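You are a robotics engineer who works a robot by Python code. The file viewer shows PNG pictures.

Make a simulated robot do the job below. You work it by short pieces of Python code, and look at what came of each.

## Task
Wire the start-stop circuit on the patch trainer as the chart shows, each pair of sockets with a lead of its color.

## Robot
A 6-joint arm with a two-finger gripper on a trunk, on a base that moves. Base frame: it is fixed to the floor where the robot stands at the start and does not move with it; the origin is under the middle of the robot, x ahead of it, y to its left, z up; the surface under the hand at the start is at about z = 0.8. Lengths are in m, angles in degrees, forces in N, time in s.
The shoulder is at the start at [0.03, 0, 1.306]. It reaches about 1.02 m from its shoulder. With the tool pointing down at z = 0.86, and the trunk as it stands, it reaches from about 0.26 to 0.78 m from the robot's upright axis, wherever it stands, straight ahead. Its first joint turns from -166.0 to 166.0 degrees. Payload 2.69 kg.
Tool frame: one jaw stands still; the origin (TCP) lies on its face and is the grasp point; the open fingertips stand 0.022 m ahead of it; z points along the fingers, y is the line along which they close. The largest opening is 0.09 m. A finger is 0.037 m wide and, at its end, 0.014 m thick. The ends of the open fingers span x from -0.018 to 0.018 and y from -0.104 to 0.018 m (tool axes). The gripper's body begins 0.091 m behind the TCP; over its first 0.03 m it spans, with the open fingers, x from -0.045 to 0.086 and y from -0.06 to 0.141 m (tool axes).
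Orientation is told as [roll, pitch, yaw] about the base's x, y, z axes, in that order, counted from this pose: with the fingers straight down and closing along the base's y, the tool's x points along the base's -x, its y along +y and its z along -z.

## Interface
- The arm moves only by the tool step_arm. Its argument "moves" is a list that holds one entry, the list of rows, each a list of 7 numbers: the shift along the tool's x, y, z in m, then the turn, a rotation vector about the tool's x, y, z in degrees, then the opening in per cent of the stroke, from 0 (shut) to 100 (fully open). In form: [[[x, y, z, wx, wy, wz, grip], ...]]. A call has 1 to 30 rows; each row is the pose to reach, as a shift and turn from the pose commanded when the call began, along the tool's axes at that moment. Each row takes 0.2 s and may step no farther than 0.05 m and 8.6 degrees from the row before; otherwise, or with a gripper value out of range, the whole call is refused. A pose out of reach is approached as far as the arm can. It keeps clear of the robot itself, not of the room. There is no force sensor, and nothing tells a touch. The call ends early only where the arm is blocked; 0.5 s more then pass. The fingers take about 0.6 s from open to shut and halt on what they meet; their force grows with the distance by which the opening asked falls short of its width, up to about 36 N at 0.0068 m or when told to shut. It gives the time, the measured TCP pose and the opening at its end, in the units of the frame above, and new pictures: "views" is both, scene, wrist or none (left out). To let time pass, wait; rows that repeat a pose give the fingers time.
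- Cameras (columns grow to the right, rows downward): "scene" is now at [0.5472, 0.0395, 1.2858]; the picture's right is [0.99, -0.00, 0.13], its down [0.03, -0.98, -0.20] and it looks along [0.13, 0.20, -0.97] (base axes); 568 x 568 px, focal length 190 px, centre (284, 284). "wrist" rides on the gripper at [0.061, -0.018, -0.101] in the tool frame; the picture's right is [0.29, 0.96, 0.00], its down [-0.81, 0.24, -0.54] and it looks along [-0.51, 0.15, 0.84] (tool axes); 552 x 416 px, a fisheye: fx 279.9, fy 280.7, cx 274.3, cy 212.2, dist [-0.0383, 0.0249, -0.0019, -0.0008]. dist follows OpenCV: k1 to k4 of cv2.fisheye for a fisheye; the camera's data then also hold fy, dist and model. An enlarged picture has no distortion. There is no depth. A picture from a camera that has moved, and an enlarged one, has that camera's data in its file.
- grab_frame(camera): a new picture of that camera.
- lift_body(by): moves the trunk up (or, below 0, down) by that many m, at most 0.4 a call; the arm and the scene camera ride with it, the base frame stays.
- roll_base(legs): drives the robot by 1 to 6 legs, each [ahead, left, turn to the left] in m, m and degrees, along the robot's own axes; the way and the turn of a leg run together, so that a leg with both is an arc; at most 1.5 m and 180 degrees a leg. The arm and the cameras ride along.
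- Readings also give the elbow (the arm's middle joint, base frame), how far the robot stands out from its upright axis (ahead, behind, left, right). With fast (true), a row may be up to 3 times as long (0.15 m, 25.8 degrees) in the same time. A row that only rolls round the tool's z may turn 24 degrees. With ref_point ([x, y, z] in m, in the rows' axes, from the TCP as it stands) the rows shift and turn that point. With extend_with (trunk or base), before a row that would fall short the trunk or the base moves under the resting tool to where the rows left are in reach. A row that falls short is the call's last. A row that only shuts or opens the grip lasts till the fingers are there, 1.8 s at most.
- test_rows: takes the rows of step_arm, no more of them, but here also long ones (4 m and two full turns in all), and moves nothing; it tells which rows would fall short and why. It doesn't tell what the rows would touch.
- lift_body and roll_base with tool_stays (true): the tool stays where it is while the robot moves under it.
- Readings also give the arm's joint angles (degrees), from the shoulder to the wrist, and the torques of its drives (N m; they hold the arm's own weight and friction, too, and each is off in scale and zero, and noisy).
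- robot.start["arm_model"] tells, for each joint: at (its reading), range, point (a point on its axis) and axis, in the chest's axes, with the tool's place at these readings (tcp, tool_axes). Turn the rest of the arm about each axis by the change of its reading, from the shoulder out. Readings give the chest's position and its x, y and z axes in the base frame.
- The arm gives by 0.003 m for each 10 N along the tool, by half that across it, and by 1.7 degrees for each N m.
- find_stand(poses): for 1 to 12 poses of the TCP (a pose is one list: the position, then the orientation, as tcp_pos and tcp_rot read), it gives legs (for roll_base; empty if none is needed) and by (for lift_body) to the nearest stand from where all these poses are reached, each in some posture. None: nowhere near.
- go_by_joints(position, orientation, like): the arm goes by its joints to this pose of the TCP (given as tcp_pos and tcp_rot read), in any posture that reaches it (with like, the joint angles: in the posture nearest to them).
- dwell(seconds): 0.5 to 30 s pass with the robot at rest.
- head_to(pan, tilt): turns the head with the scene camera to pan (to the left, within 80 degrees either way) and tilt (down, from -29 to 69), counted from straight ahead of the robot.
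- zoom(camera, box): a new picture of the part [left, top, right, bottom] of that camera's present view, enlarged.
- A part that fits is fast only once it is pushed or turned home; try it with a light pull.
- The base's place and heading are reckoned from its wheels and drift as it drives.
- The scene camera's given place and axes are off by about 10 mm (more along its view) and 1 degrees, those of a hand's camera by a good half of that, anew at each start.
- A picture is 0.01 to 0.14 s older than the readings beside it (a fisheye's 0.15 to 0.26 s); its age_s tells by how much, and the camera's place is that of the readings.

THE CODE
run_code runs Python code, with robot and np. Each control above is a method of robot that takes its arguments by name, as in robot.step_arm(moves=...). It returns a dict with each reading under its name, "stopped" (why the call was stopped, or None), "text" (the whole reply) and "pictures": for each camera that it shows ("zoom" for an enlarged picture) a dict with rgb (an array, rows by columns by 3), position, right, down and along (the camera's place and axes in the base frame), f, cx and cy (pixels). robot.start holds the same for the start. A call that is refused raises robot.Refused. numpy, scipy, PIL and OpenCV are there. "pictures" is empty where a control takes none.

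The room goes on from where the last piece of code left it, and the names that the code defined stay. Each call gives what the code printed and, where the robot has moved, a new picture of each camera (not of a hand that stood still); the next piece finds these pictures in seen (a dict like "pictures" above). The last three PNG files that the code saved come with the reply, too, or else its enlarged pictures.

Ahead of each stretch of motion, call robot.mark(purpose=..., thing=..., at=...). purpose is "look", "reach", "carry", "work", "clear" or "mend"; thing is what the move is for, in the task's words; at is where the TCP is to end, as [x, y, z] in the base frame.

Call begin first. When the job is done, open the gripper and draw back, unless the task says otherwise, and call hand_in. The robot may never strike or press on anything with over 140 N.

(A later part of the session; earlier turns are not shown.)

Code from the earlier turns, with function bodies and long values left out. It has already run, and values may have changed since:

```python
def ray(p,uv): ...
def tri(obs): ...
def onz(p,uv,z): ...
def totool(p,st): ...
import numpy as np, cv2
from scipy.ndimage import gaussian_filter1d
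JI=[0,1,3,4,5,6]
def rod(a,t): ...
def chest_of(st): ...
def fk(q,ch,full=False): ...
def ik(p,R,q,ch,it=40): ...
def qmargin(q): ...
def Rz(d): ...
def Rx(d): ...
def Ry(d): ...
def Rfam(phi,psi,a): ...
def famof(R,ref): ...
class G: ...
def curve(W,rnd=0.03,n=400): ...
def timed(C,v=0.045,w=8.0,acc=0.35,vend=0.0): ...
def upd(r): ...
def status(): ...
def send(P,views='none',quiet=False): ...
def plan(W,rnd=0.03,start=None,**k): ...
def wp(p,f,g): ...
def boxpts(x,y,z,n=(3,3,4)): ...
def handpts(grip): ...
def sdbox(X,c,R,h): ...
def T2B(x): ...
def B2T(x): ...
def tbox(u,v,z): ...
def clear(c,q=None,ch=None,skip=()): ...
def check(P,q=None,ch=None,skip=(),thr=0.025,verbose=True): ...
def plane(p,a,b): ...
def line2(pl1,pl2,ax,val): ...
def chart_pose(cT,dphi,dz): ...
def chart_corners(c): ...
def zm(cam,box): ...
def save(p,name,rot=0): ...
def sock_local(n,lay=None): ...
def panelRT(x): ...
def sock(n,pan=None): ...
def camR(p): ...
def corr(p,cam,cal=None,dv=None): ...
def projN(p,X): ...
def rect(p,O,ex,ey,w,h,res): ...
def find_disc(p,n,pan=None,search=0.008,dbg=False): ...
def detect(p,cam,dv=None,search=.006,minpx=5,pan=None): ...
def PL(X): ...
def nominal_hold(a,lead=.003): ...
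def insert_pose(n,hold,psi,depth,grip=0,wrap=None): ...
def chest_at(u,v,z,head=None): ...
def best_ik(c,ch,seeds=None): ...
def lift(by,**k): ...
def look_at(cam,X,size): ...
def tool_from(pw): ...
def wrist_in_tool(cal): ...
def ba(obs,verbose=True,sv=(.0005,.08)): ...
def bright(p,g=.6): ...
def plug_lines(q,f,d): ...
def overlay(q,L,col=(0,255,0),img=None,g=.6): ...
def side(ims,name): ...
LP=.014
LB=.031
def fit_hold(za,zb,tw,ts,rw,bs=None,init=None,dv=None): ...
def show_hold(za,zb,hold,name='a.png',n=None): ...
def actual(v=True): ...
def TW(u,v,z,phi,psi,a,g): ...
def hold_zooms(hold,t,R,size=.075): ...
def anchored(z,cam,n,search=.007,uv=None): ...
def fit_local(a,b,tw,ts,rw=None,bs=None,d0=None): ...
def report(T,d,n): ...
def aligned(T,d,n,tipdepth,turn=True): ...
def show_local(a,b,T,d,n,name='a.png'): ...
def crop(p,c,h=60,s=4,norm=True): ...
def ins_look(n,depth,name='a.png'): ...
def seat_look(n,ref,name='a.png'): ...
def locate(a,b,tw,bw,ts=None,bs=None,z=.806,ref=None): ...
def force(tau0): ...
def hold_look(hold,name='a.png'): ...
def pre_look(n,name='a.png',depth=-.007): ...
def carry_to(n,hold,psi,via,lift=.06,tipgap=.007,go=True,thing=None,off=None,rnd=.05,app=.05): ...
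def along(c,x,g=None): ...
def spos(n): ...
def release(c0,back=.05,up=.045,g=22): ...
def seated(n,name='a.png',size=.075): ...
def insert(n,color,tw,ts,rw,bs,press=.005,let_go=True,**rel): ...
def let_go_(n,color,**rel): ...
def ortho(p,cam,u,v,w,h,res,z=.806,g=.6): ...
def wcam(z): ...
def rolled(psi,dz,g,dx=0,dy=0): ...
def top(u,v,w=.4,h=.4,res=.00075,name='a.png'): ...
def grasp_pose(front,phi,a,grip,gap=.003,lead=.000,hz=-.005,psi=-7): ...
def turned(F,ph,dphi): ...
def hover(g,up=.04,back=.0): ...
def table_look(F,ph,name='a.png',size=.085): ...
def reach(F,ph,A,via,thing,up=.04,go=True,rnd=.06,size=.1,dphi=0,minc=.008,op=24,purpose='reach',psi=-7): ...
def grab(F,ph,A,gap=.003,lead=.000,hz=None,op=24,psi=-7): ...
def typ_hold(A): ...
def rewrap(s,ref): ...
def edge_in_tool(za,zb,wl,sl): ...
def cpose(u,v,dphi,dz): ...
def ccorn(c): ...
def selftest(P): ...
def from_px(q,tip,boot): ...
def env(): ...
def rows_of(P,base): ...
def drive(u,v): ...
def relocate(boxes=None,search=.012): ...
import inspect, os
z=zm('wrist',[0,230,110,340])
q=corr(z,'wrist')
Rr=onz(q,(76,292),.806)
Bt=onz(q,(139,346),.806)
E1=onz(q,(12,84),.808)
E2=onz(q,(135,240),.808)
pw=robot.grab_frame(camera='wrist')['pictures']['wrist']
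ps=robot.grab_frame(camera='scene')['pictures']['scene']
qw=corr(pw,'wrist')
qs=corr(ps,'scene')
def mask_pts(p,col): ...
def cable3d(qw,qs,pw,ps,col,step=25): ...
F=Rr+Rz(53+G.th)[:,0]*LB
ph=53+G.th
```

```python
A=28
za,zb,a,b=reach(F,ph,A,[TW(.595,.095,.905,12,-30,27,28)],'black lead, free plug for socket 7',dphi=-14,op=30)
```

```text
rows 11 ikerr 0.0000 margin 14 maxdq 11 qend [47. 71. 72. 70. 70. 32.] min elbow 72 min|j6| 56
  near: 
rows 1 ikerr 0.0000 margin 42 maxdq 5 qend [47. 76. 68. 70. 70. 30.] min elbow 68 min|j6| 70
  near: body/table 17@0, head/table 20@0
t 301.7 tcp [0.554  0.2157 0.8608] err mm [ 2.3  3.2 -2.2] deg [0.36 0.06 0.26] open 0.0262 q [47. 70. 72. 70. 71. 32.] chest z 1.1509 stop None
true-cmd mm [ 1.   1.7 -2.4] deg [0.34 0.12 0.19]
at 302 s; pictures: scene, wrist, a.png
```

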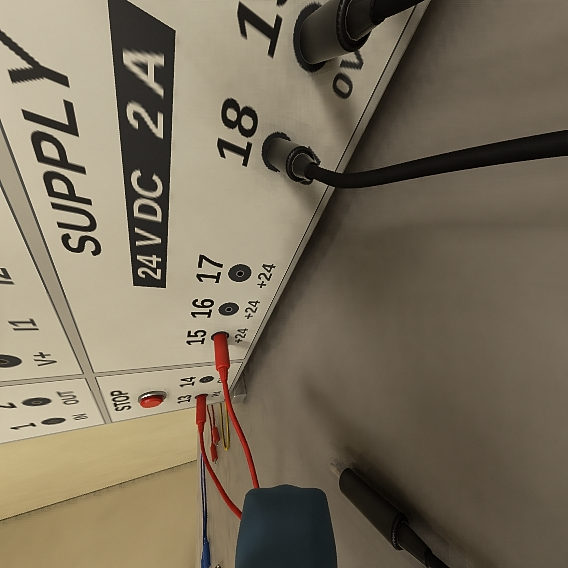

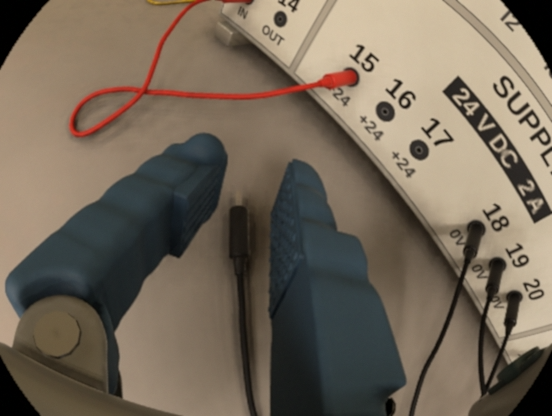

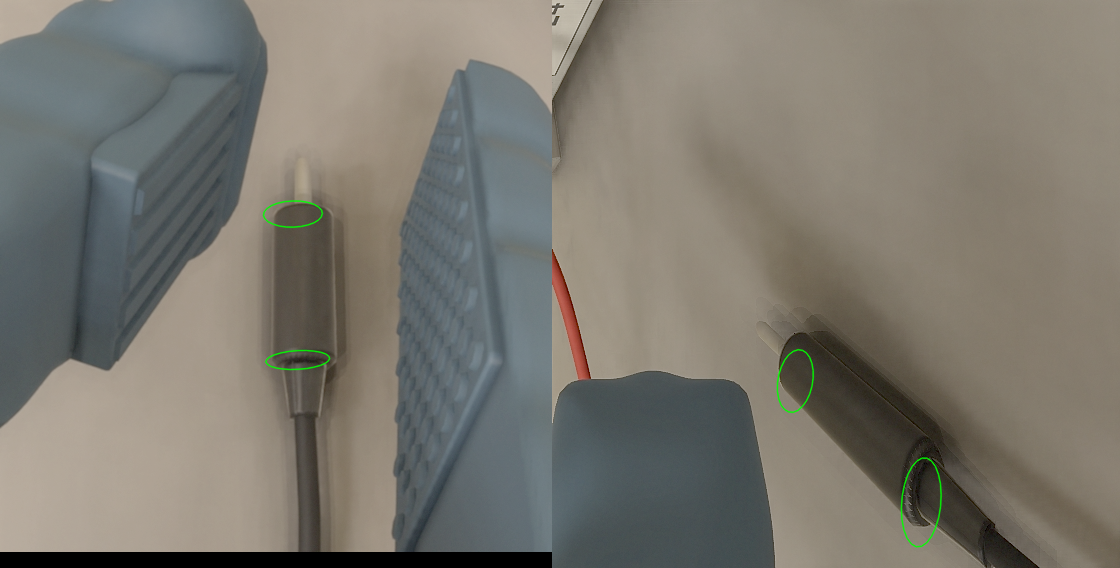

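```python
F,ph=locate(a,b,(302,156),(303,413)); print(F,ph,G.cmd)
side([overlay(q,plug_lines(q,F,Rz(ph)[:,0]),g=.5) for q in (a,b)],'a.png')
print(B2T(onz(b,(206,323),.806)),B2T(onz(b,(437,540),.806)))
```

```text
wrist: tip [0.6053 0.1384 0.806 ] len 55.3 phi(table) 51.2
[0.5618 0.2404 0.806 ] 61.90206546975014 [ 0.5517  0.2125  0.863  49.7345 -7.     28.     30.    ]
[0.6066 0.1357 0.806 ] [0.572  0.0922 0.806 ]
at 302 s; pictures: a.png
```

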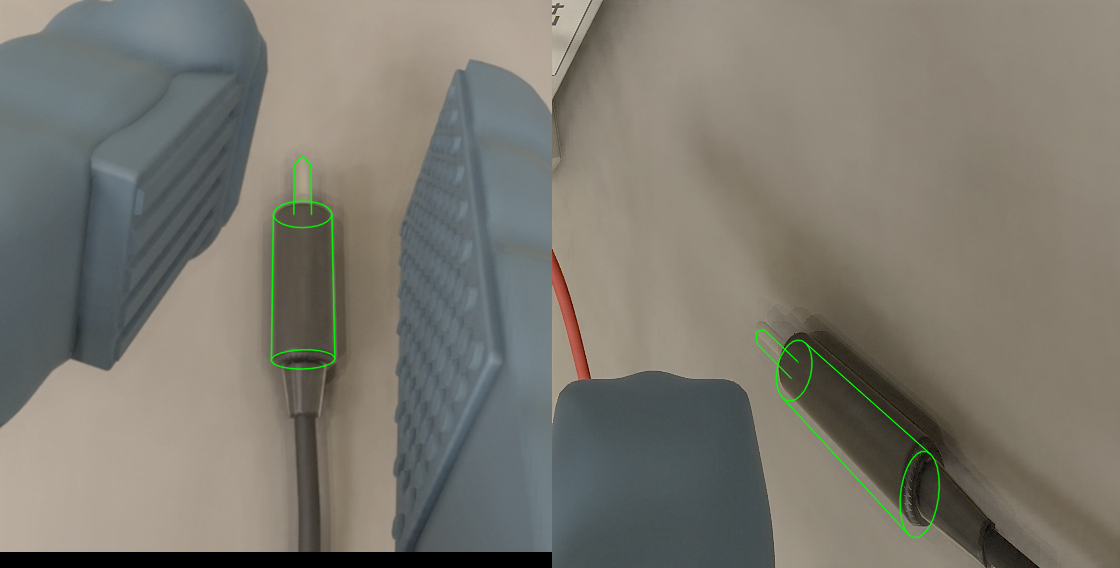

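```python
t,R=grab(*turned(F,ph,-8),A,gap=.0045,lead=.0005,op=28); status()
hold=typ_hold(A); za,zb=hold_look(hold)[:2]
```

```text
touch -9.1 N; t 303.9 tcp [0.5524 0.2141 0.8238] err mm [ 1.5  3.  -0.2] deg [ 0.17 -0.09  0.05] open 0.01 q [47. 77. 65. 66. 73. 32.] chest z 1.1507 stop None
true-cmd mm [0.8 2.1 1.2] deg [ 0.24 -0.11  0.16]
force [ 0.8 -2.8 -5.1] C1 z 0.7993 reading 0.7978
t 303.9 tcp [0.5524 0.2141 0.8238] err mm [ 1.5  3.  -0.2] deg [ 0.17 -0.09  0.05] open 0.01 q [47. 77. 65. 66. 73. 32.] chest z 1.1507 stop None
at 304 s; pictures: scene, wrist, a.png
```

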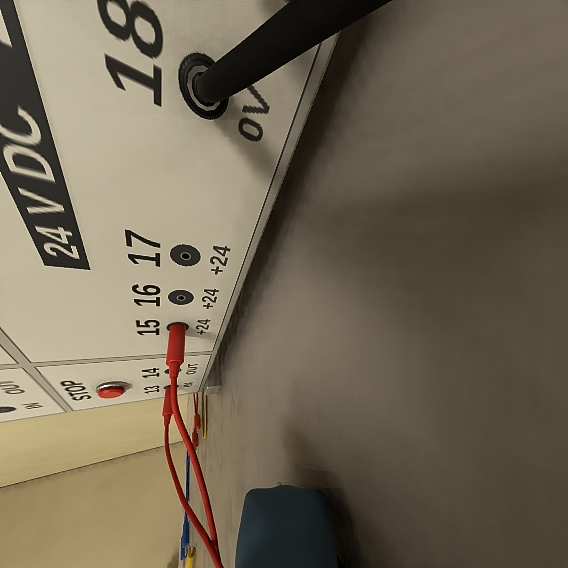

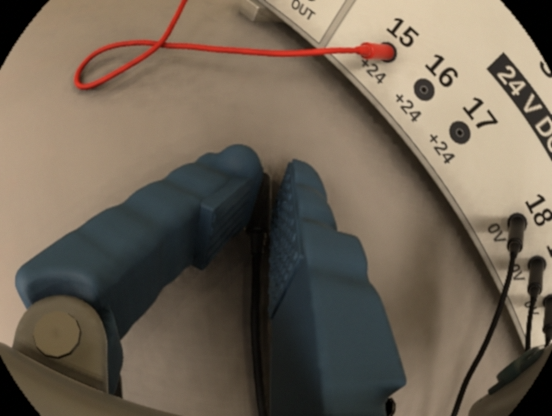

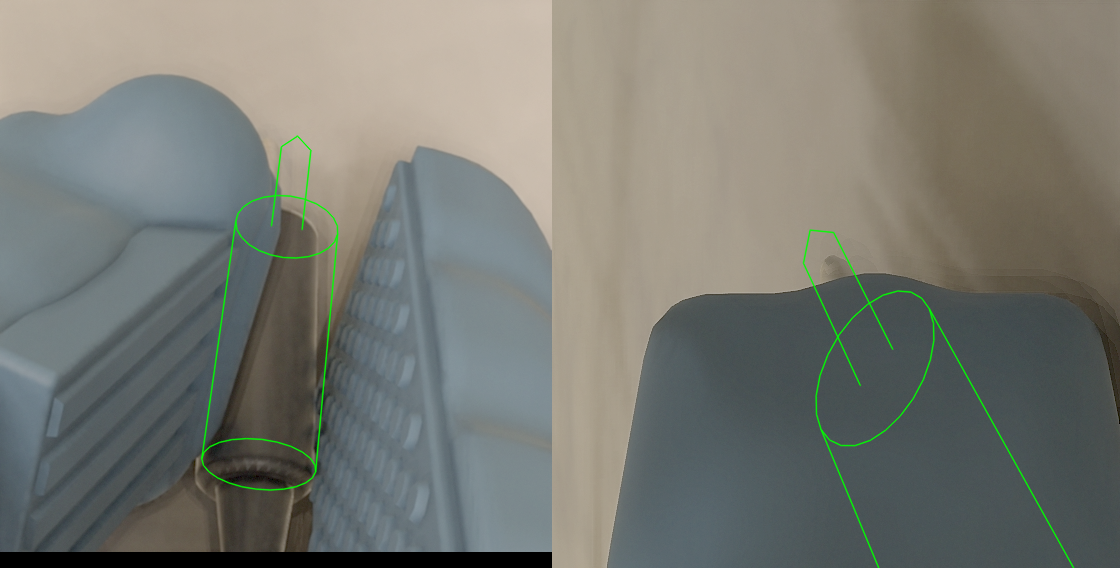

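```python
side([crop(za,(285,200),70),crop(zb,(290,265),70)],'b.png')
```

```text
at 304 s; pictures: b.png
```

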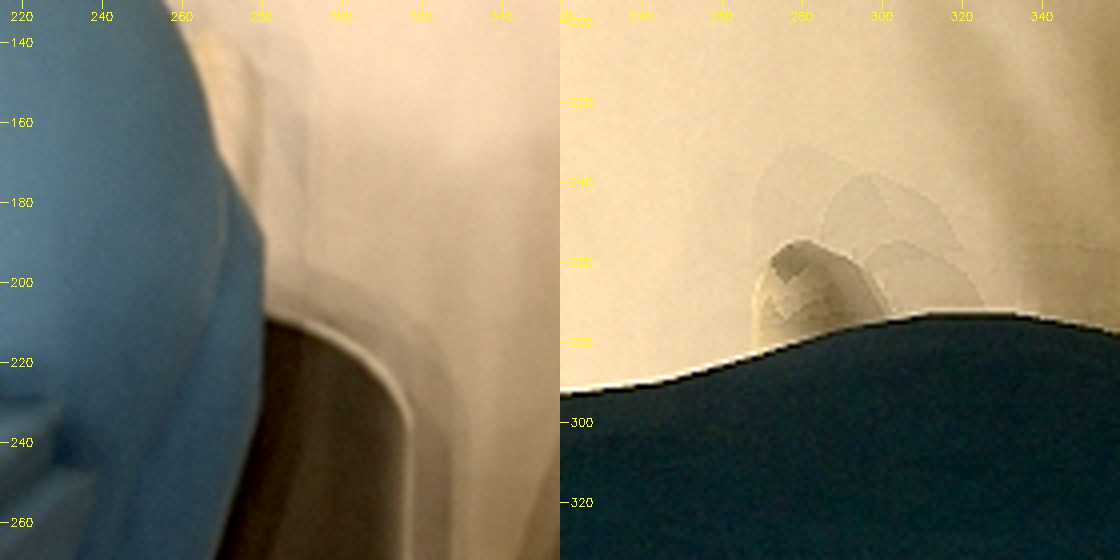

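```python
hold=fit_hold(za,zb,(266,140),(279,256),(255,478),init=hold)
show_hold(za,zb,hold,'b.png')
for psi in(-45,-30,-15,0):
    s=insert_pose(7,hold,psi,0); print(psi,B2T(s[:3]),s[3:6],[np.round(q[JI]) for q in best_ik(s,G.ch)][:1],{k:round(v*1000) for k,v in clear(s).items() if v<.04})
via=[TW(.575,.12,.93,25,-20,28,0),TW(.59,.06,1.01,0,-28,28,0)]
P,Q=carry_to(7,hold,-30,via,go=False,lift=.04);print(np.round(Q[::3][:,JI]))
```

```text
hold f mm [ -4.1 -10.3  34.6] alpha 29.6 yaw -8.3 res [-0.6  0.9 -0.8 -0.3 -0.   0. ]
-45 [0.692  0.0298 1.024 ] [ -0.9359 -44.4035  21.3632] [array([ 32.,  51.,  95., 156.,  43., -33.])] {('fix', 'panel'): 1, ('mov', 'panel'): -2}
-30 [0.692  0.0245 1.026 ] [  1.1594 -29.6569  24.826 ] [array([ 34.,  50.,  92., 141.,  35.,  -7.])] {('fix', 'panel'): 1, ('mov', 'panel'): -2}
-15 [0.692  0.0189 1.0266] [  2.1295 -14.8439  27.3868] [array([ 36.,  50.,  87., 119.,  32.,  25.])] {('fix', 'panel'): 1, ('mov', 'panel'): -2}
0 [0.692  0.0133 1.0257] [ 2.4119 -0.0065 29.614 ] [array([38., 52., 80., 98., 35., 57.])] {('fix', 'panel'): 1, ('mov', 'panel'): -2}
rows 11 ikerr 0.0000 margin 24 maxdq 11 qend [ 36.  49.  95. 140.  37.  -8.] min elbow 67 min|j6| 37
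  near: mov/panel 19@10
[[ 47.  75.  67.  67.  72.  31.]
 [ 46.  57.  94.  89.  60.  12.]
 [ 43.  46. 105. 118.  48.  -2.]
 [ 36.  48.  96. 139.  38.  -8.]]
at 304 s; pictures: b.png
```

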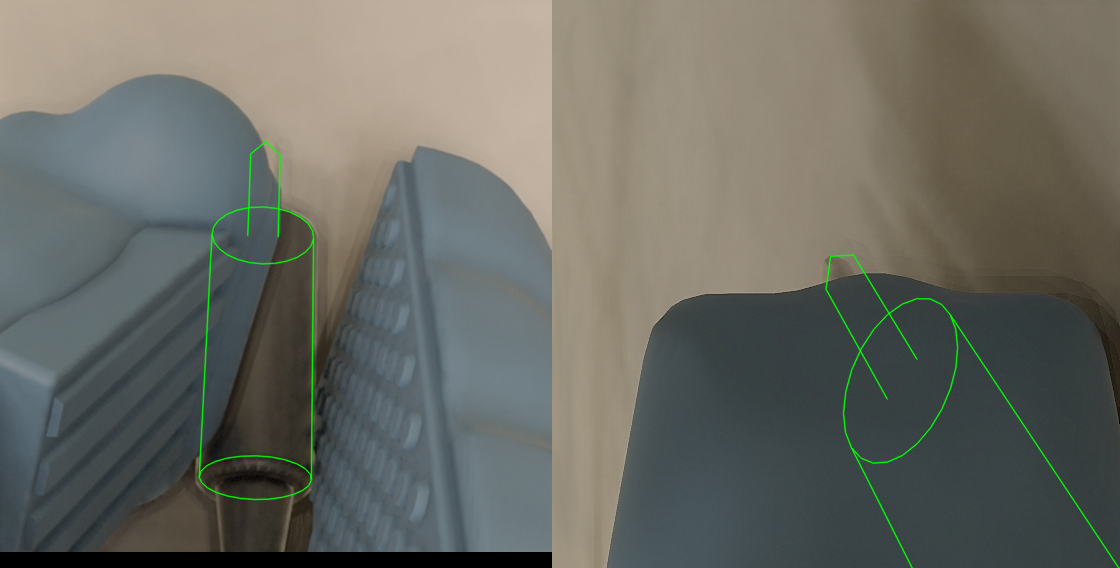

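```python
via=[TW(.575,.125,.91,18,-20,28,0),TW(.59,.07,1.01,-5,-28,27,0)]
za,zb,a,b=carry_to(7,hold,-30,via,lift=.03,thing='black lead, plug for socket 7',off=np.array([.0008,.0018,-.001]))
```

```text
rows 11 ikerr 0.0000 margin 24 maxdq 11 qend [ 36.  48.  95. 140.  37.  -8.] min elbow 68 min|j6| 37
  near: 
t 306.6 tcp [0.6537 0.1521 1.0254] err mm [ 0.8  0.9 -1.6] deg [0.27 0.25 0.58] open 0.0098 q [ 36.  48.  95. 139.  38.  -7.] chest z 1.1521 stop None
wrist disc off mm [-1.4  1. ] inl 53; scene disc off mm [1.1 0.4] inl 53;
at 307 s; pictures: scene, wrist, a.png, b.png
```

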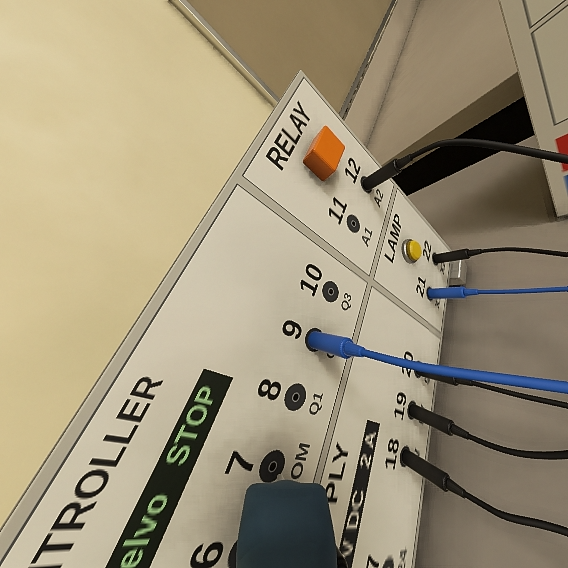

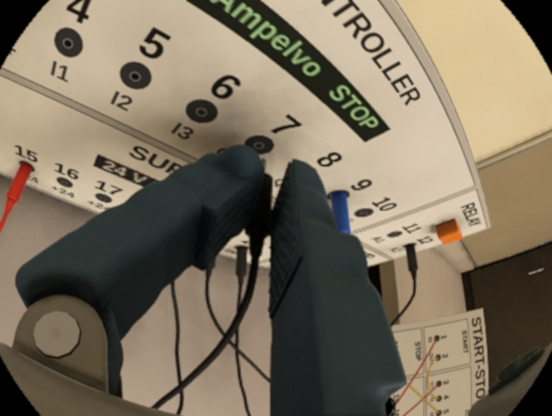

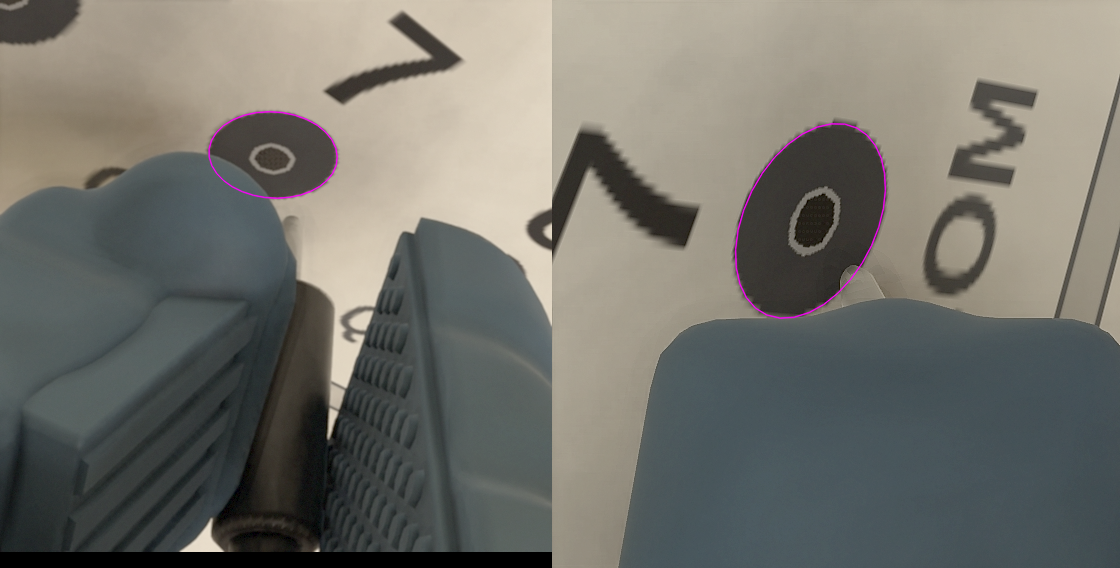

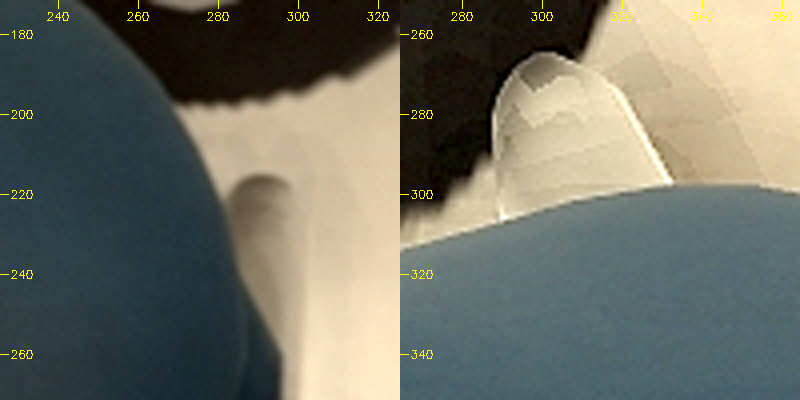

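```python
ok=insert(7,'black',(290,217),(299,267),(267,537),(317,300)); print(ok)
```

```text
res [ 0.4 -0.4  0.   0.5 -0.5  0.2  0.  -0.2  0.5]
tip: depth -9.8 left -2.0 up 1.6 mm; axis left -1.8 up 0.9 deg
fed: depth 6.2 force [ 4.6 -2.  -0.6] 0.0094
pressed: depth 14.5 force [14.5 -6.1  0. ] 0.0094
pulled: depth 13.8 force [-0.4  0.9  0.9]
pulled: depth 13.7 force [-4.1  2.   1.9]
t 312.9 tcp [0.6245 0.1659 1.0629] err mm [ 2.   1.9 -4.9] deg [ 0.14 -0.09  0.33] open 0.0207 q [ 37.  41. 102. 135.  38.  -5.] chest z 1.1521 stop None
wrist disc off mm [1.  2.2] inl 37; scene disc off mm [1.  0.7] inl 54; 
True
at 313 s; pictures: scene, wrist, a.png
```

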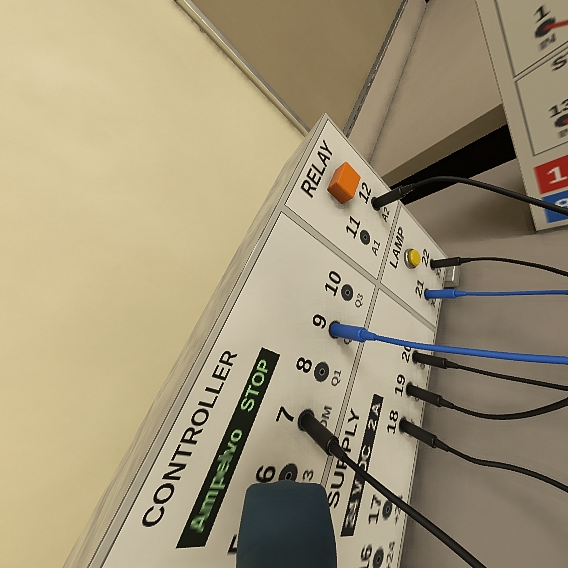

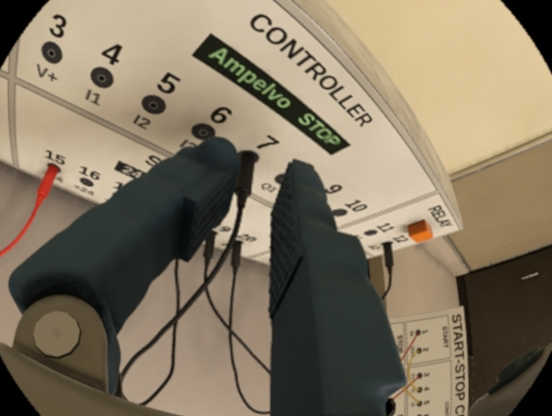

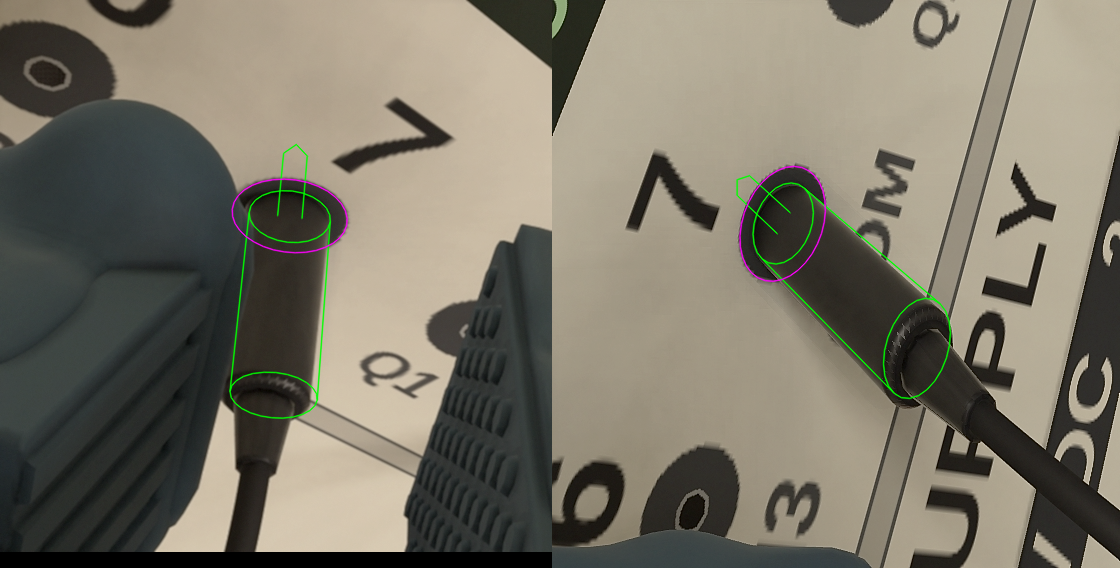

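```python
print(G.cmd,B2T(G.cmd[:3]))
ph=305-360+G.th;F=T2B([.548,.552,.806])-Rz(ph)[:,0]*LP
via=[TW(.58,.16,1.10,0,-15,42,24),TW(.55,.40,1.04,-15,-7,72,24),TW(.53,.56,.95,-48,-7,55,24)]
P,Q=reach(F,ph,28,via,'yellow lead, plug for socket 14',go=False); print(selftest(P))
```

```text
[  0.6225   0.164    1.0678   2.8672 -29.7577  25.5853  22.    ] [0.6419 0.0411 1.0678]
rows 19 ikerr 0.0000 margin -178 maxdq 64 qend [-45.  56. 122. -87.  62. 350.] min elbow 103 min|j6| 6
  near: 
rows 1 ikerr 0.0000 margin -182 maxdq 6 qend [-45.  62. 119. -89.  62. 354.] min elbow 119 min|j6| 62
  near: body/table 17@0, head/table 20@0
[[ 37.  40. 103. 134.  36.  -3.]
 [ 28.  21. 119. 101.  16.  42.]
 [  6.  16. 125. -23.  16. 196.]
 [-21.  25. 131. -75.  27. 295.]
 [-42.  50. 125. -88.  56. 346.]]
would fall short: row 9, 10, 11, 12, 13, 14, 15, 16, 17, 18, 19 (row 9: joint 6 at its end (1 is at the shoulder); short by 0.035 m and 5.0 degrees; another posture of the arm reaches the last pose; with extend_with the robot looks for a place from which the rows are in reach)
False
at 313 s; pictures: scene, wrist
```

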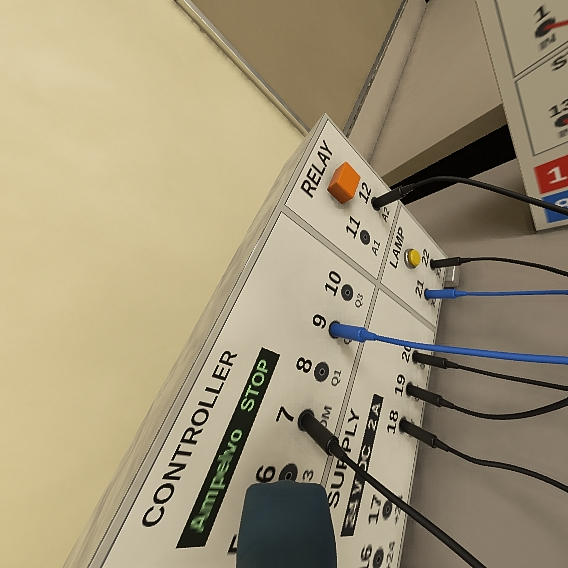

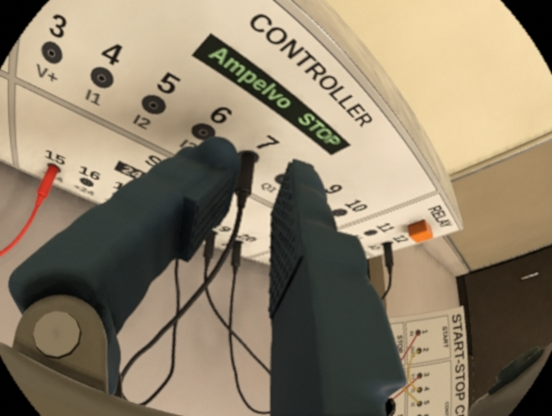

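```python
h0=typ_hold(28)
for cz in(1.0,1.05,1.1,1.15,1.2,1.25):
    ch=(np.r_[G.ch[0][:2],cz],G.ch[1])
    for dp in(0,10):
        g=grasp_pose(*turned(F,ph,dp),28,24);print(cz,dp,[np.round(q[JI]).astype(int).tolist() for q in best_ik(g,ch)][:2])
for psi in(0,-15,-30,-45):
    s=insert_pose(14,h0,psi,0);print(psi,[np.round(q[JI]).astype(int).tolist() for q in best_ik(s,G.ch)][:2],{k:round(v*1000) for k,v in clear(s).items() if v<.04})
for n,psi in((16,-20),(17,-20),(1,-20),(3,-20),(5,-20),(2,-20),(4,-20)):
    s=insert_pose(n,h0,psi,0);print(n,psi,[np.round(q[JI]).astype(int).tolist() for q in best_ik(s,G.ch)][:2])
print(G.st['text'][:1500])
```

```text
1.0 0 [[-45, 39, 128, -81, 63, -22], [-45, 39, 128, 99, -63, 158]]
1.0 10 [[-44, 38, 134, -94, 61, -17], [-44, 38, 134, 86, -61, 163]]
1.05 0 [[-45, 47, 126, -84, 63, -16], [-45, 47, 126, 96, -63, 164]]
1.05 10 [[-44, 46, 132, -97, 62, -10], [-44, 46, 132, 83, -62, 170]]
1.1 0 [[-45, 54, 123, -87, 62, -11], [-45, 54, 123, 93, -62, 169]]
1.1 10 [[-44, 54, 129, -100, 63, -5], [-44, 54, 129, 80, -63, 175]]
1.15 0 [[-45, 62, 119, -89, 62, -7], [-45, 62, 119, 91, -62, 173]]
1.15 10 [[-44, 62, 125, -102, 63, 0], [-44, 62, 125, 78, -63, 180]]
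1.2 0 [[-45, 69, 115, -90, 62, -4], [-45, 69, 115, 90, -62, 176]]
1.2 10 [[-44, 69, 120, -103, 64, 2], [-44, 69, 120, 77, -64, -178]]
1.25 0 [[-45, 76, 109, -91, 62, -2], [-45, 76, 109, 89, -62, 178]]
1.25 10 [[-44, 77, 115, -104, 64, 4], [-44, 77, 115, 76, -64, -176]]
0 [[23, 57, 107, 143, 49, 11], [23, 57, 108, -37, -49, -169]] {('fix', 'panel'): 1, ('mov', 'panel'): 0, ('head', 'p15'): 39, ('mov', 'p13'): -1, ('fix', 'STOP'): 19, ('mov', 'STOP'): 8}
-15 [[20, 57, 110, 157, 52, -11], [20, 57, 110, -23, -52, 169]] {('fix', 'panel'): 1, ('mov', 'panel'): 0, ('mov', 'p13'): 1, ('fix', 'STOP'): 11, ('mov', 'STOP'): 11}
-30 [[16, 58, 112, 169, 58, -31], [16, 58, 112, -11, -58, 149]] {('fix', 'panel'): 1, ('mov', 'panel'): 0, ('fix', 'p13'): 39, ('mov', 'p13'): -1, ('fix', 'STOP'): 9, ('mov', 'STOP'): 9}
-45 [[13, 61, 113, 178, 66, -47], [13, 61, 113, -2, -66, 133]] {('mov', 'table'): 31, ('body', 'table'): 35, ('fix', 'panel'): 1, ('mov', 'panel'): 0, ('fix', 'p13'): 30, ('mov', 'p13'): 0, ('fix', 'STOP'): 7, ('mov', 'STOP'): 12}
16 -20 [[30, 61, 96, 143, 46, -8], [30, 61, 96, -37, -46, 172]]
17 -20 [[33, 63, 91, 137, 44, -3], [33, 63, 91, -43, -44, 177]]
1 -20 [[13, 37, 121, 165, 43, -16], [13, 37, 121, -15, -43, 164]]
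3 -20 [[25, 41, 109, 145, 39, -4], [25, 41, 109, -35, -39, 176]]
5 -20 [[32, 46, 99, 131, 37, 6], [32, 46, 99, -49, -37, -174]]
2 -20 [[18, 38, 117, 157, 41, -12], [18, 38, 117, -23, -41, 168]]
4 -20 [[29, 43, 104, 138, 38, 1], [29, 43, 104, -42, -38, -179]]
time: 312.9
tcp_pos: [0.6245, 0.1659, 1.0629]
tcp_rot: [52.9, 51.7, -130.8]
opening: 0.0207
joint angles: [37.0, 41.3, 0.0, 101.8, 135.4, 37.8, -5.3]
joint torques: [-0.26, -28.76, -0.56, -10.96, 0.35, 1.26, 0.09]
elbow: [0.1978, 0.3656, 1.4334]
joints allow a turn about the tool's z of: [170.0, -160.0]
trunk travel left (down, up): [-0.221, 0.319]
robot x, y, heading: [-0.0657, 0.547, -0.5]
stands out: [0.72, 0.27, 0.27, 0.493]
chest position: [-0.0598, 0.5446, 1.1521]
chest axes: [[0.9999, -0.0132, -0.0029], [0.0132, 0.9999, 0.0019], [0.0028, -0.0019, 1.0]]
head pan, tilt: [-0.1, 3.0]
at 313 s; pictures: none, as the robot has not moved
```

```python
pw=robot.grab_frame(camera='wrist')['pictures']['wrist'];qw=corr(pw,'wrist');t,R=tool_from(pw)
def in_tool(uv,x):
    o,d=ray(qw,uv);o=R.T@(o-t);d=R.T@d;return o+d*(x-o[0])/d[0]
print('closed')
for uv in[(243,146),(225,150),(205,160),(160,183),(100,210),(60,238),(18,275),(57,335)]:
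    print(uv,[np.round(in_tool(uv,x)[1:]*1000).tolist() for x in(0,.012,.02)])
print('22%')
for uv in[(222,138),(200,142),(180,153),(150,178),(85,212),(45,245),(10,285)]:
    print(uv,[np.round(in_tool(uv,x)[1:]*1000).tolist() for x in(0,.012,.02)])
for k,b_ in env().items():
    print(k,np.round(B2T(b_[0]),3),np.round(b_[2],3))
```

```text
closed
(243, 146) [[-24.0, 66.0], [-23.0, 33.0], [-23.0, 10.0]]
(225, 150) [[-33.0, 51.0], [-31.0, 21.0], [-29.0, 1.0]]
(205, 160) [[-40.0, 31.0], [-37.0, 5.0], [-34.0, -13.0]]
(160, 183) [[-53.0, -2.0], [-47.0, -22.0], [-43.0, -35.0]]
(100, 210) [[-67.0, -30.0], [-58.0, -44.0], [-52.0, -53.0]]
(60, 238) [[-73.0, -48.0], [-62.0, -59.0], [-56.0, -66.0]]
(18, 275) [[-76.0, -67.0], [-65.0, -74.0], [-58.0, -78.0]]
(57, 335) [[-55.0, -78.0], [-48.0, -83.0], [-44.0, -86.0]]
22%
(222, 138) [[-38.0, 71.0], [-35.0, 37.0], [-33.0, 14.0]]
(200, 142) [[-49.0, 54.0], [-44.0, 23.0], [-40.0, 3.0]]
(180, 153) [[-55.0, 32.0], [-48.0, 6.0], [-44.0, -12.0]]
(150, 178) [[-59.0, -0.0], [-51.0, -20.0], [-46.0, -34.0]]
(85, 212) [[-72.0, -33.0], [-62.0, -47.0], [-55.0, -56.0]]
(45, 245) [[-76.0, -53.0], [-65.0, -63.0], [-58.0, -69.0]]
(10, 285) [[-77.0, -71.0], [-66.0, -77.0], [-58.0, -81.0]]
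table [0.635 0.232 0.75 ] [0.325 0.692 0.05 ]
panel [0.773 0.04  0.956] [0.052 0.299 0.156]
wall [1.08 0.   1.5 ] [0.12 2.   1.5 ]
side [ 0.725 -0.755  0.46 ] [0.275 0.245 0.46 ]
chart [ 0.437 -0.37   0.928] [0.004 0.215 0.149]
p21 [ 0.69  -0.17   0.863] [0.03  0.007 0.007]
p22 [ 0.69  -0.221  0.863] [0.03  0.007 0.007]
p19 [ 0.69  -0.04   0.863] [0.03  0.007 0.007]
p20 [ 0.69  -0.08   0.863] [0.03  0.007 0.007]
p9 [ 0.69  -0.061  1.005] [0.03  0.007 0.007]
p15 [0.69  0.16  0.863] [0.03  0.007 0.007]
p13 [0.69  0.3   0.863] [0.03  0.007 0.007]
p12 [ 0.69  -0.221  1.005] [0.03  0.007 0.007]
p18 [ 0.69  -0.     0.863] [0.03  0.007 0.007]
p7 [0.69  0.019 1.005] [0.03  0.007 0.007]
STOP [0.712 0.275 0.918] [0.008 0.015 0.015]
START [0.712 0.275 1.067] [0.008 0.017 0.017]
lamp [ 0.714 -0.195  0.918] [0.006 0.015 0.015]
relay [ 0.709 -0.195  1.066] [0.011 0.017 0.017]
at 313 s; pictures: none, as the robot has not moved
```

```python
src='''
def qof(c,sign=1,ch=None):
    ch=ch or G.ch;S=[q for q in best_ik(c,ch) if np.sign(q[5])==sign and q[3]>0]
    return max(S,key=qmargin)
def jplan(W,signs,rnd=.12,n=300,**k):
    "through the waypoints W by joint interpolation; signs: the wrist bend's sign at each"
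    q0,_=ik(G.cmd[:3],Rfam(*G.cmd[3:6]),G.q,G.ch);Qs=np.array([q0]+[qof(c,s) for c,s in zip(W,signs)])
    Qs=np.c_[Qs,[G.cmd[6]]+[c[6] for c in W]]
    d=np.linalg.norm(np.diff(Qs[:,:7],axis=0)*[1.5,1.5,0,1.2,.6,.8,.4],axis=1);s=np.r_[0,np.cumsum(d)];ss=np.linspace(0,s[-1],n)
    C=np.array([np.interp(ss,s,Qs[:,j]) for j in range(8)]).T
    sg=rnd*n/len(W);m=min(n-1,int(4*sg)+1);E=np.vstack([2*C[0]-C[m:0:-1],C,2*C[-1]-C[-2:-m-2:-1]]);C=gaussian_filter1d(E,sg,axis=0,mode='nearest')[m:m+n]
    out=[];fam=G.cmd[3:6]
    for c in C:
        p,R=fk(c[:7],G.ch);fam=famof(R,fam);out.append(np.r_[p,fam,c[7]])
    return timed(np.array(out),**k)
def go(P,purpose,thing,at,minc=.008,run=True):
    Q,w,me,mm=check(P,thr=.03);ok=selftest(P)
    if not run: print(ok);print(np.round(Q[::2][:,JI]));return Q
    assert ok and me<1e-3 and mm>1.5 and min(v[0] for v in w.values())>minc
    robot.mark(purpose=purpose,thing=thing,at=[float(x) for x in at[:3]]);send(P);actual()
'''
open('/workdir/lib13.py','w').write(src);exec(src)
ph=298-360+G.th;F=T2B([.548,.552,.806])-Rz(ph)[:,0]*LP
g=grasp_pose(F,ph,28,24,psi=-8);h=hover(g,.042);h2=hover(g,.13);h2[5]=34;h2[3]+=8;h2[4]=-12
P=jplan([TW(.58,.13,1.11,-3,-25,32,24),h2,h],[1,-1,-1])
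Q=go(P,'reach','',g,run=False)
print(np.round([np.r_[B2T(c[:3]),c[3:6]] for c in P[::2]],2))
```

```text
rows 20 ikerr 0.0000 margin 8 maxdq 14 qend [-45.  57. 117. 102. -64. 164.] min elbow 103 min|j6| 2
  near: 
True
[[ 37.  39. 103. 134.  37.  -4.]
 [ 36.  29. 114. 129.  33.   3.]
 [ 29.  27. 119. 124.  24.  18.]
 [ 20.  29. 119. 122.  14.  34.]
 [  9.  31. 120. 119.   2.  53.]
 [ -4.  33. 122. 115. -13.  77.]
 [-19.  36. 123. 110. -31. 104.]
 [-32.  39. 124. 106. -46. 128.]
 [-42.  43. 124. 103. -58. 149.]
 [-44.  55. 118. 103. -63. 162.]]
[[  0.64   0.05   1.07   3.53 -29.17  26.36]
 [  0.6    0.11   1.1    6.95 -25.09  31.18]
 [  0.6    0.19   1.06   8.04 -14.44  39.86]
 [  0.61   0.27   1.01   4.87  -5.96  49.68]
 [  0.61   0.34   0.97  -2.12  -2.62  60.31]
 [  0.59   0.42   0.93 -12.67  -6.92  68.13]
 [  0.56   0.49   0.92 -25.4  -15.83  64.25]
 [  0.54   0.54   0.93 -36.8  -18.28  50.02]
 [  0.53   0.58   0.93 -44.26 -12.78  35.1 ]
 [  0.52   0.59   0.87 -50.46  -8.54  28.73]]
at 313 s; pictures: scene, wrist
```

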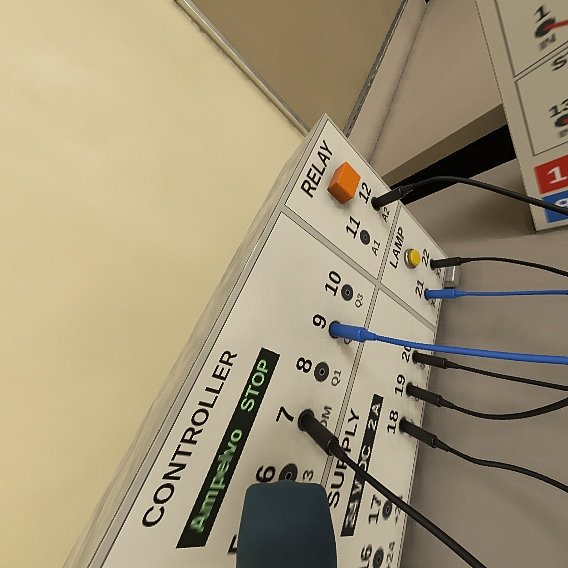

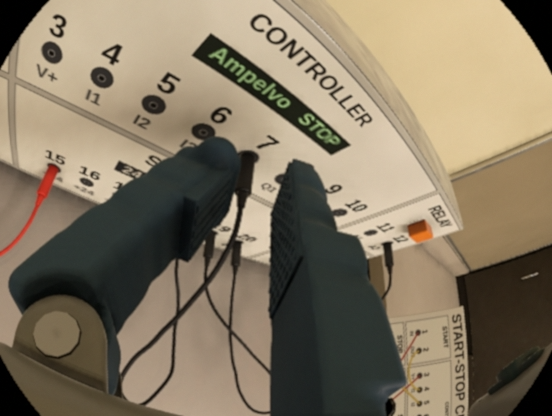

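```python
go(P,'reach','yellow lead, plug for socket 14',g)
za,zb,a,b=table_look(F,ph,size=.1)
top(.65,.55,w=.6,h=.65,res=.001,name='b.png')
```

```text
rows 20 ikerr 0.0000 margin 8 maxdq 14 qend [-45.  57. 117. 102. -64. 164.] min elbow 103 min|j6| 2
  near: 
t 317.9 tcp [0.4028 0.6785 0.8616] err mm [-0.9  1.5 -1.4] deg [ 0.12 -0.13  0.02] open 0.0212 q [-45.  56. 118. 102. -63. 165.] chest z 1.1514 stop None
true-cmd mm [-0.2  1.6 -1.9] deg [ 0.06 -0.14 -0.06]
at 318 s; pictures: scene, wrist, a.png, b.png
```

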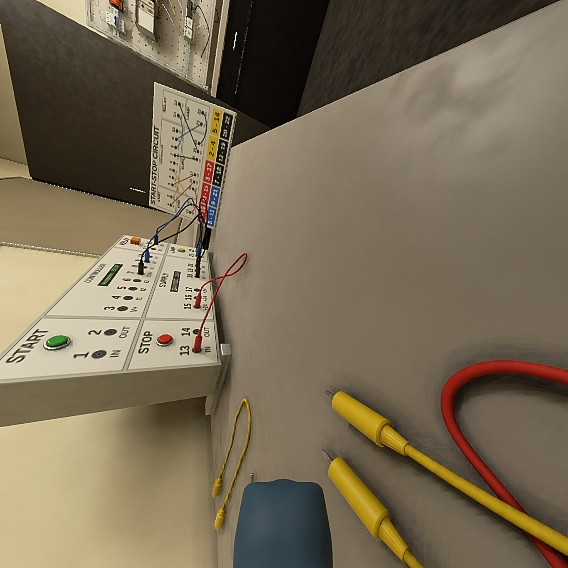

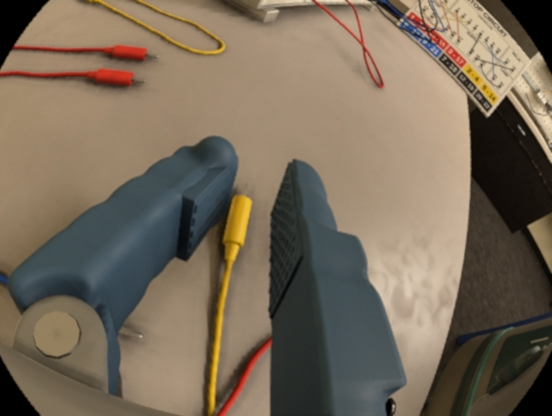

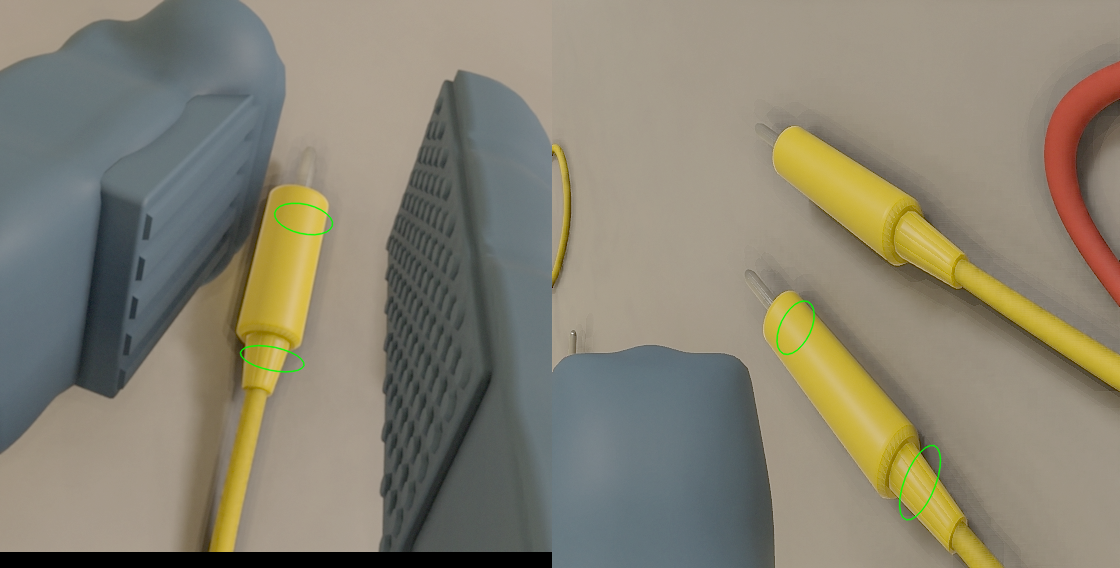

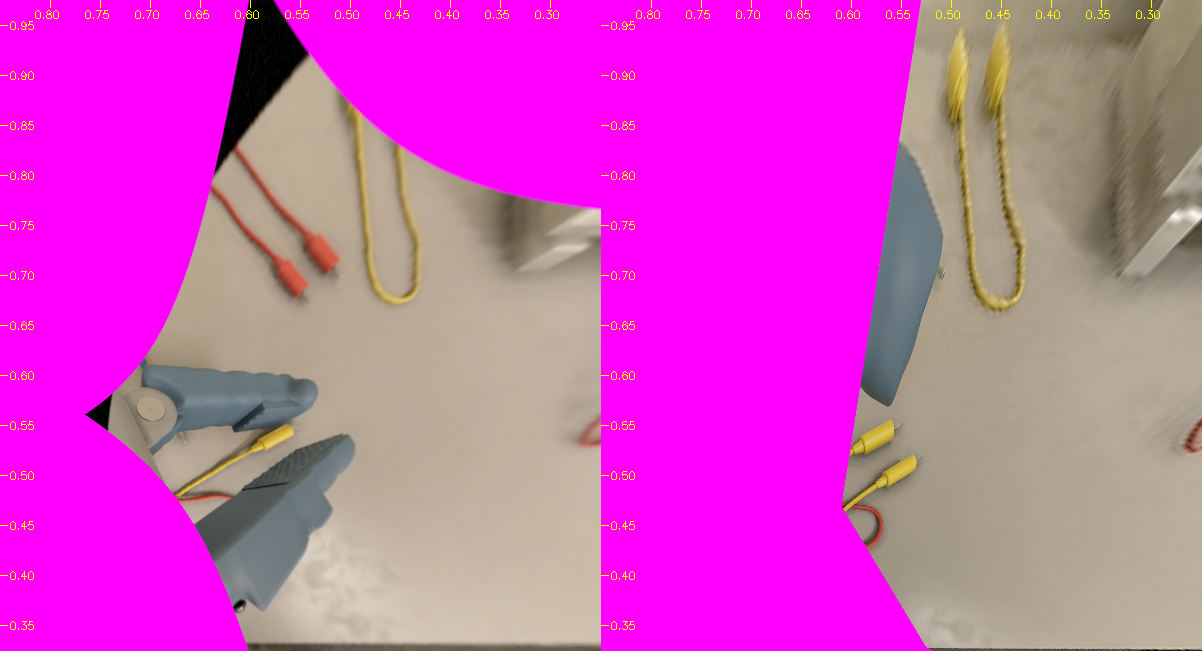

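```python
z1=zm('scene',[440,420,568,568]);z2=zm('wrist',[170,340,270,416])
side([bright(z1,.55),bright(z2,.6)],'a.png')
print(sorted(os.listdir('/workdir/pics'))[-12:])
```

```text
[]
at 318 s; pictures: a.png
```

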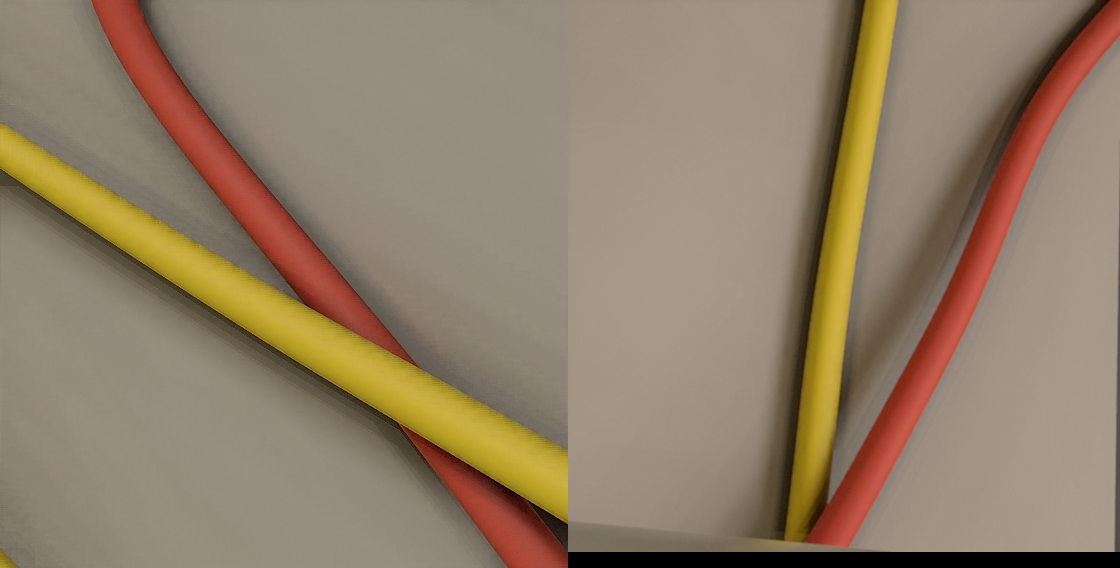

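```python
Tr=onz(b,(204,124),.806);Br=onz(b,(410,274),.806);Tl=onz(b,(194,271),.806);Bl=onz(b,(408,538),.806)
Tlw=onz(a,(311,148),.806);Blw=onz(a,(258,392),.806)
for T_,B_ in((Tr,Br),(Tl,Bl),(Tlw,Blw)): print(B2T(T_),np.degrees(np.arctan2(*(T_-B_)[1::-1]))-G.th,np.linalg.norm(T_-B_))
robot.mark(purpose='look',thing='crossing of the yellow and red leads',at=[float(x) for x in G.p])
upd(robot.head_to(pan=-78,tilt=10))
```

```text
[0.5182 0.5283 0.806 ] -59.21196366013506 0.05516246929383911
[0.5512 0.5488 0.806 ] -61.717205993270326 0.05640212363525276
[0.5511 0.5498 0.806 ] -61.42567589079677 0.05536660208395191
at 320 s; pictures: scene, wrist
```

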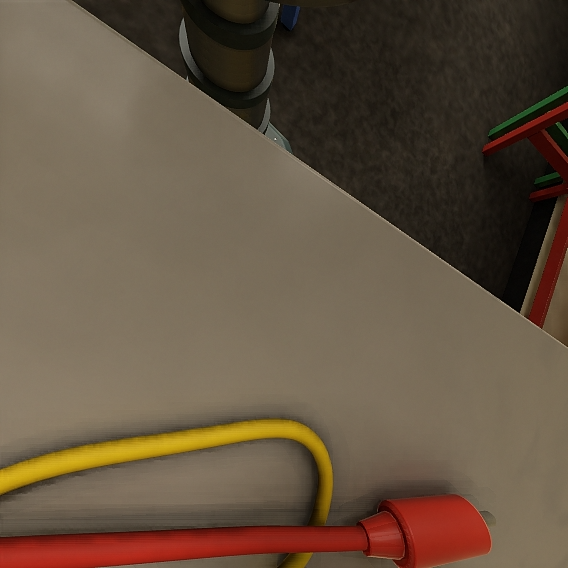

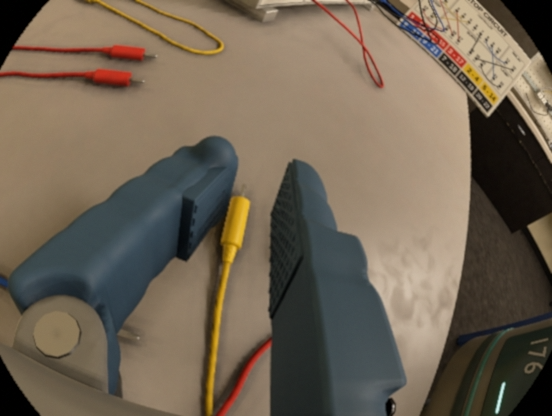

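```python
upd(robot.head_to(pan=0,tilt=3))
ph=-59.2+G.th;F=Tr+(Tlw-Tl)-Rz(ph)[:,0]*LP
g=grasp_pose(*turned(F,ph,-2),28,24,psi=-8);print(np.round(qof(g,-1)[JI],1))
za,zb,a,b=reach(F,ph,28,[],'yellow lead, plug for socket 14',up=.028,dphi=-2,psi=-8)
```

```text
[-44.   61.9 121.2  96.3 -61.8 174.5]
rows 3 ikerr 0.0000 margin -0 maxdq 4 qend [-44.  57. 124.  97. -62. 172.] min elbow 119 min|j6| 62
  near: mov/table 20@2, fix/table 25@2
rows 1 ikerr 0.0000 margin -2 maxdq 5 qend [-44.  62. 121.  96. -62. 174.] min elbow 121 min|j6| 62
  near: body/table 16@0, head/table 22@0
Traceback (most recent call last):
  File "code140", line 4, in <module>
    za,zb,a,b=reach(F,ph,28,[],'yellow lead, plug for socket 14',up=.028,dphi=-2,psi=-8)
              ~~~~~^^^^^^^^^^^^^^^^^^^^^^^^^^^^^^^^^^^^^^^^^^^^^^^^^^^^^^^^^^^^^^^^^^^^^
AssertionError
at 322 s; pictures: scene, wrist
```

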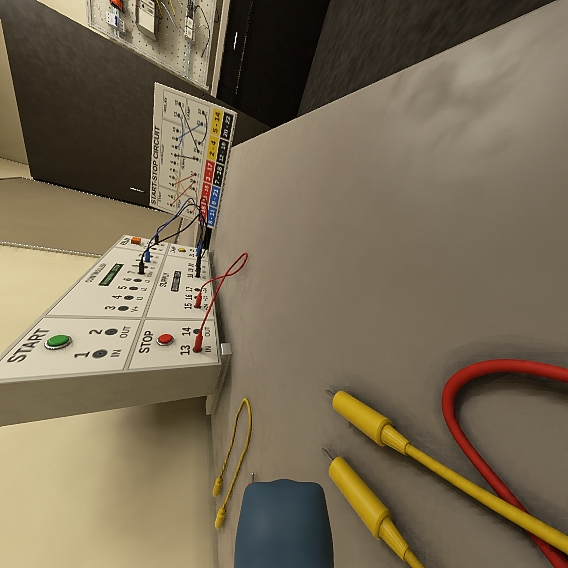

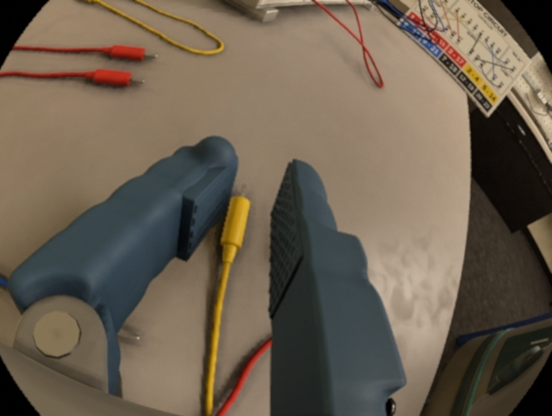

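```python
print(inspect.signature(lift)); 
import glob
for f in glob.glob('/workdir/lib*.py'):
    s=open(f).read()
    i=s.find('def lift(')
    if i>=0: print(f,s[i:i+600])
for cz in(1.1,1.07,1.04):
    ch=(np.r_[G.ch[0][:2],cz],G.ch[1])
    print(cz,np.round(qof(g,-1,ch)[JI]),np.round(qof(insert_pose(14,h0,-20,0),-1,ch)[JI]),np.round(qof(TW(.50,.62,1.3,-60,-20,28,0),-1,ch)[JI]))
```

```text
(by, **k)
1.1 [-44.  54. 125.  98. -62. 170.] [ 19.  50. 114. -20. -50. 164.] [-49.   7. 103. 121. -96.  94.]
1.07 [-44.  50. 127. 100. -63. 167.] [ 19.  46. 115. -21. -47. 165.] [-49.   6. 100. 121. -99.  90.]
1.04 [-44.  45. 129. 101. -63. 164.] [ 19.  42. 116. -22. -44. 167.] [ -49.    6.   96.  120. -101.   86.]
at 322 s; pictures: none, as the robot has not moved
```

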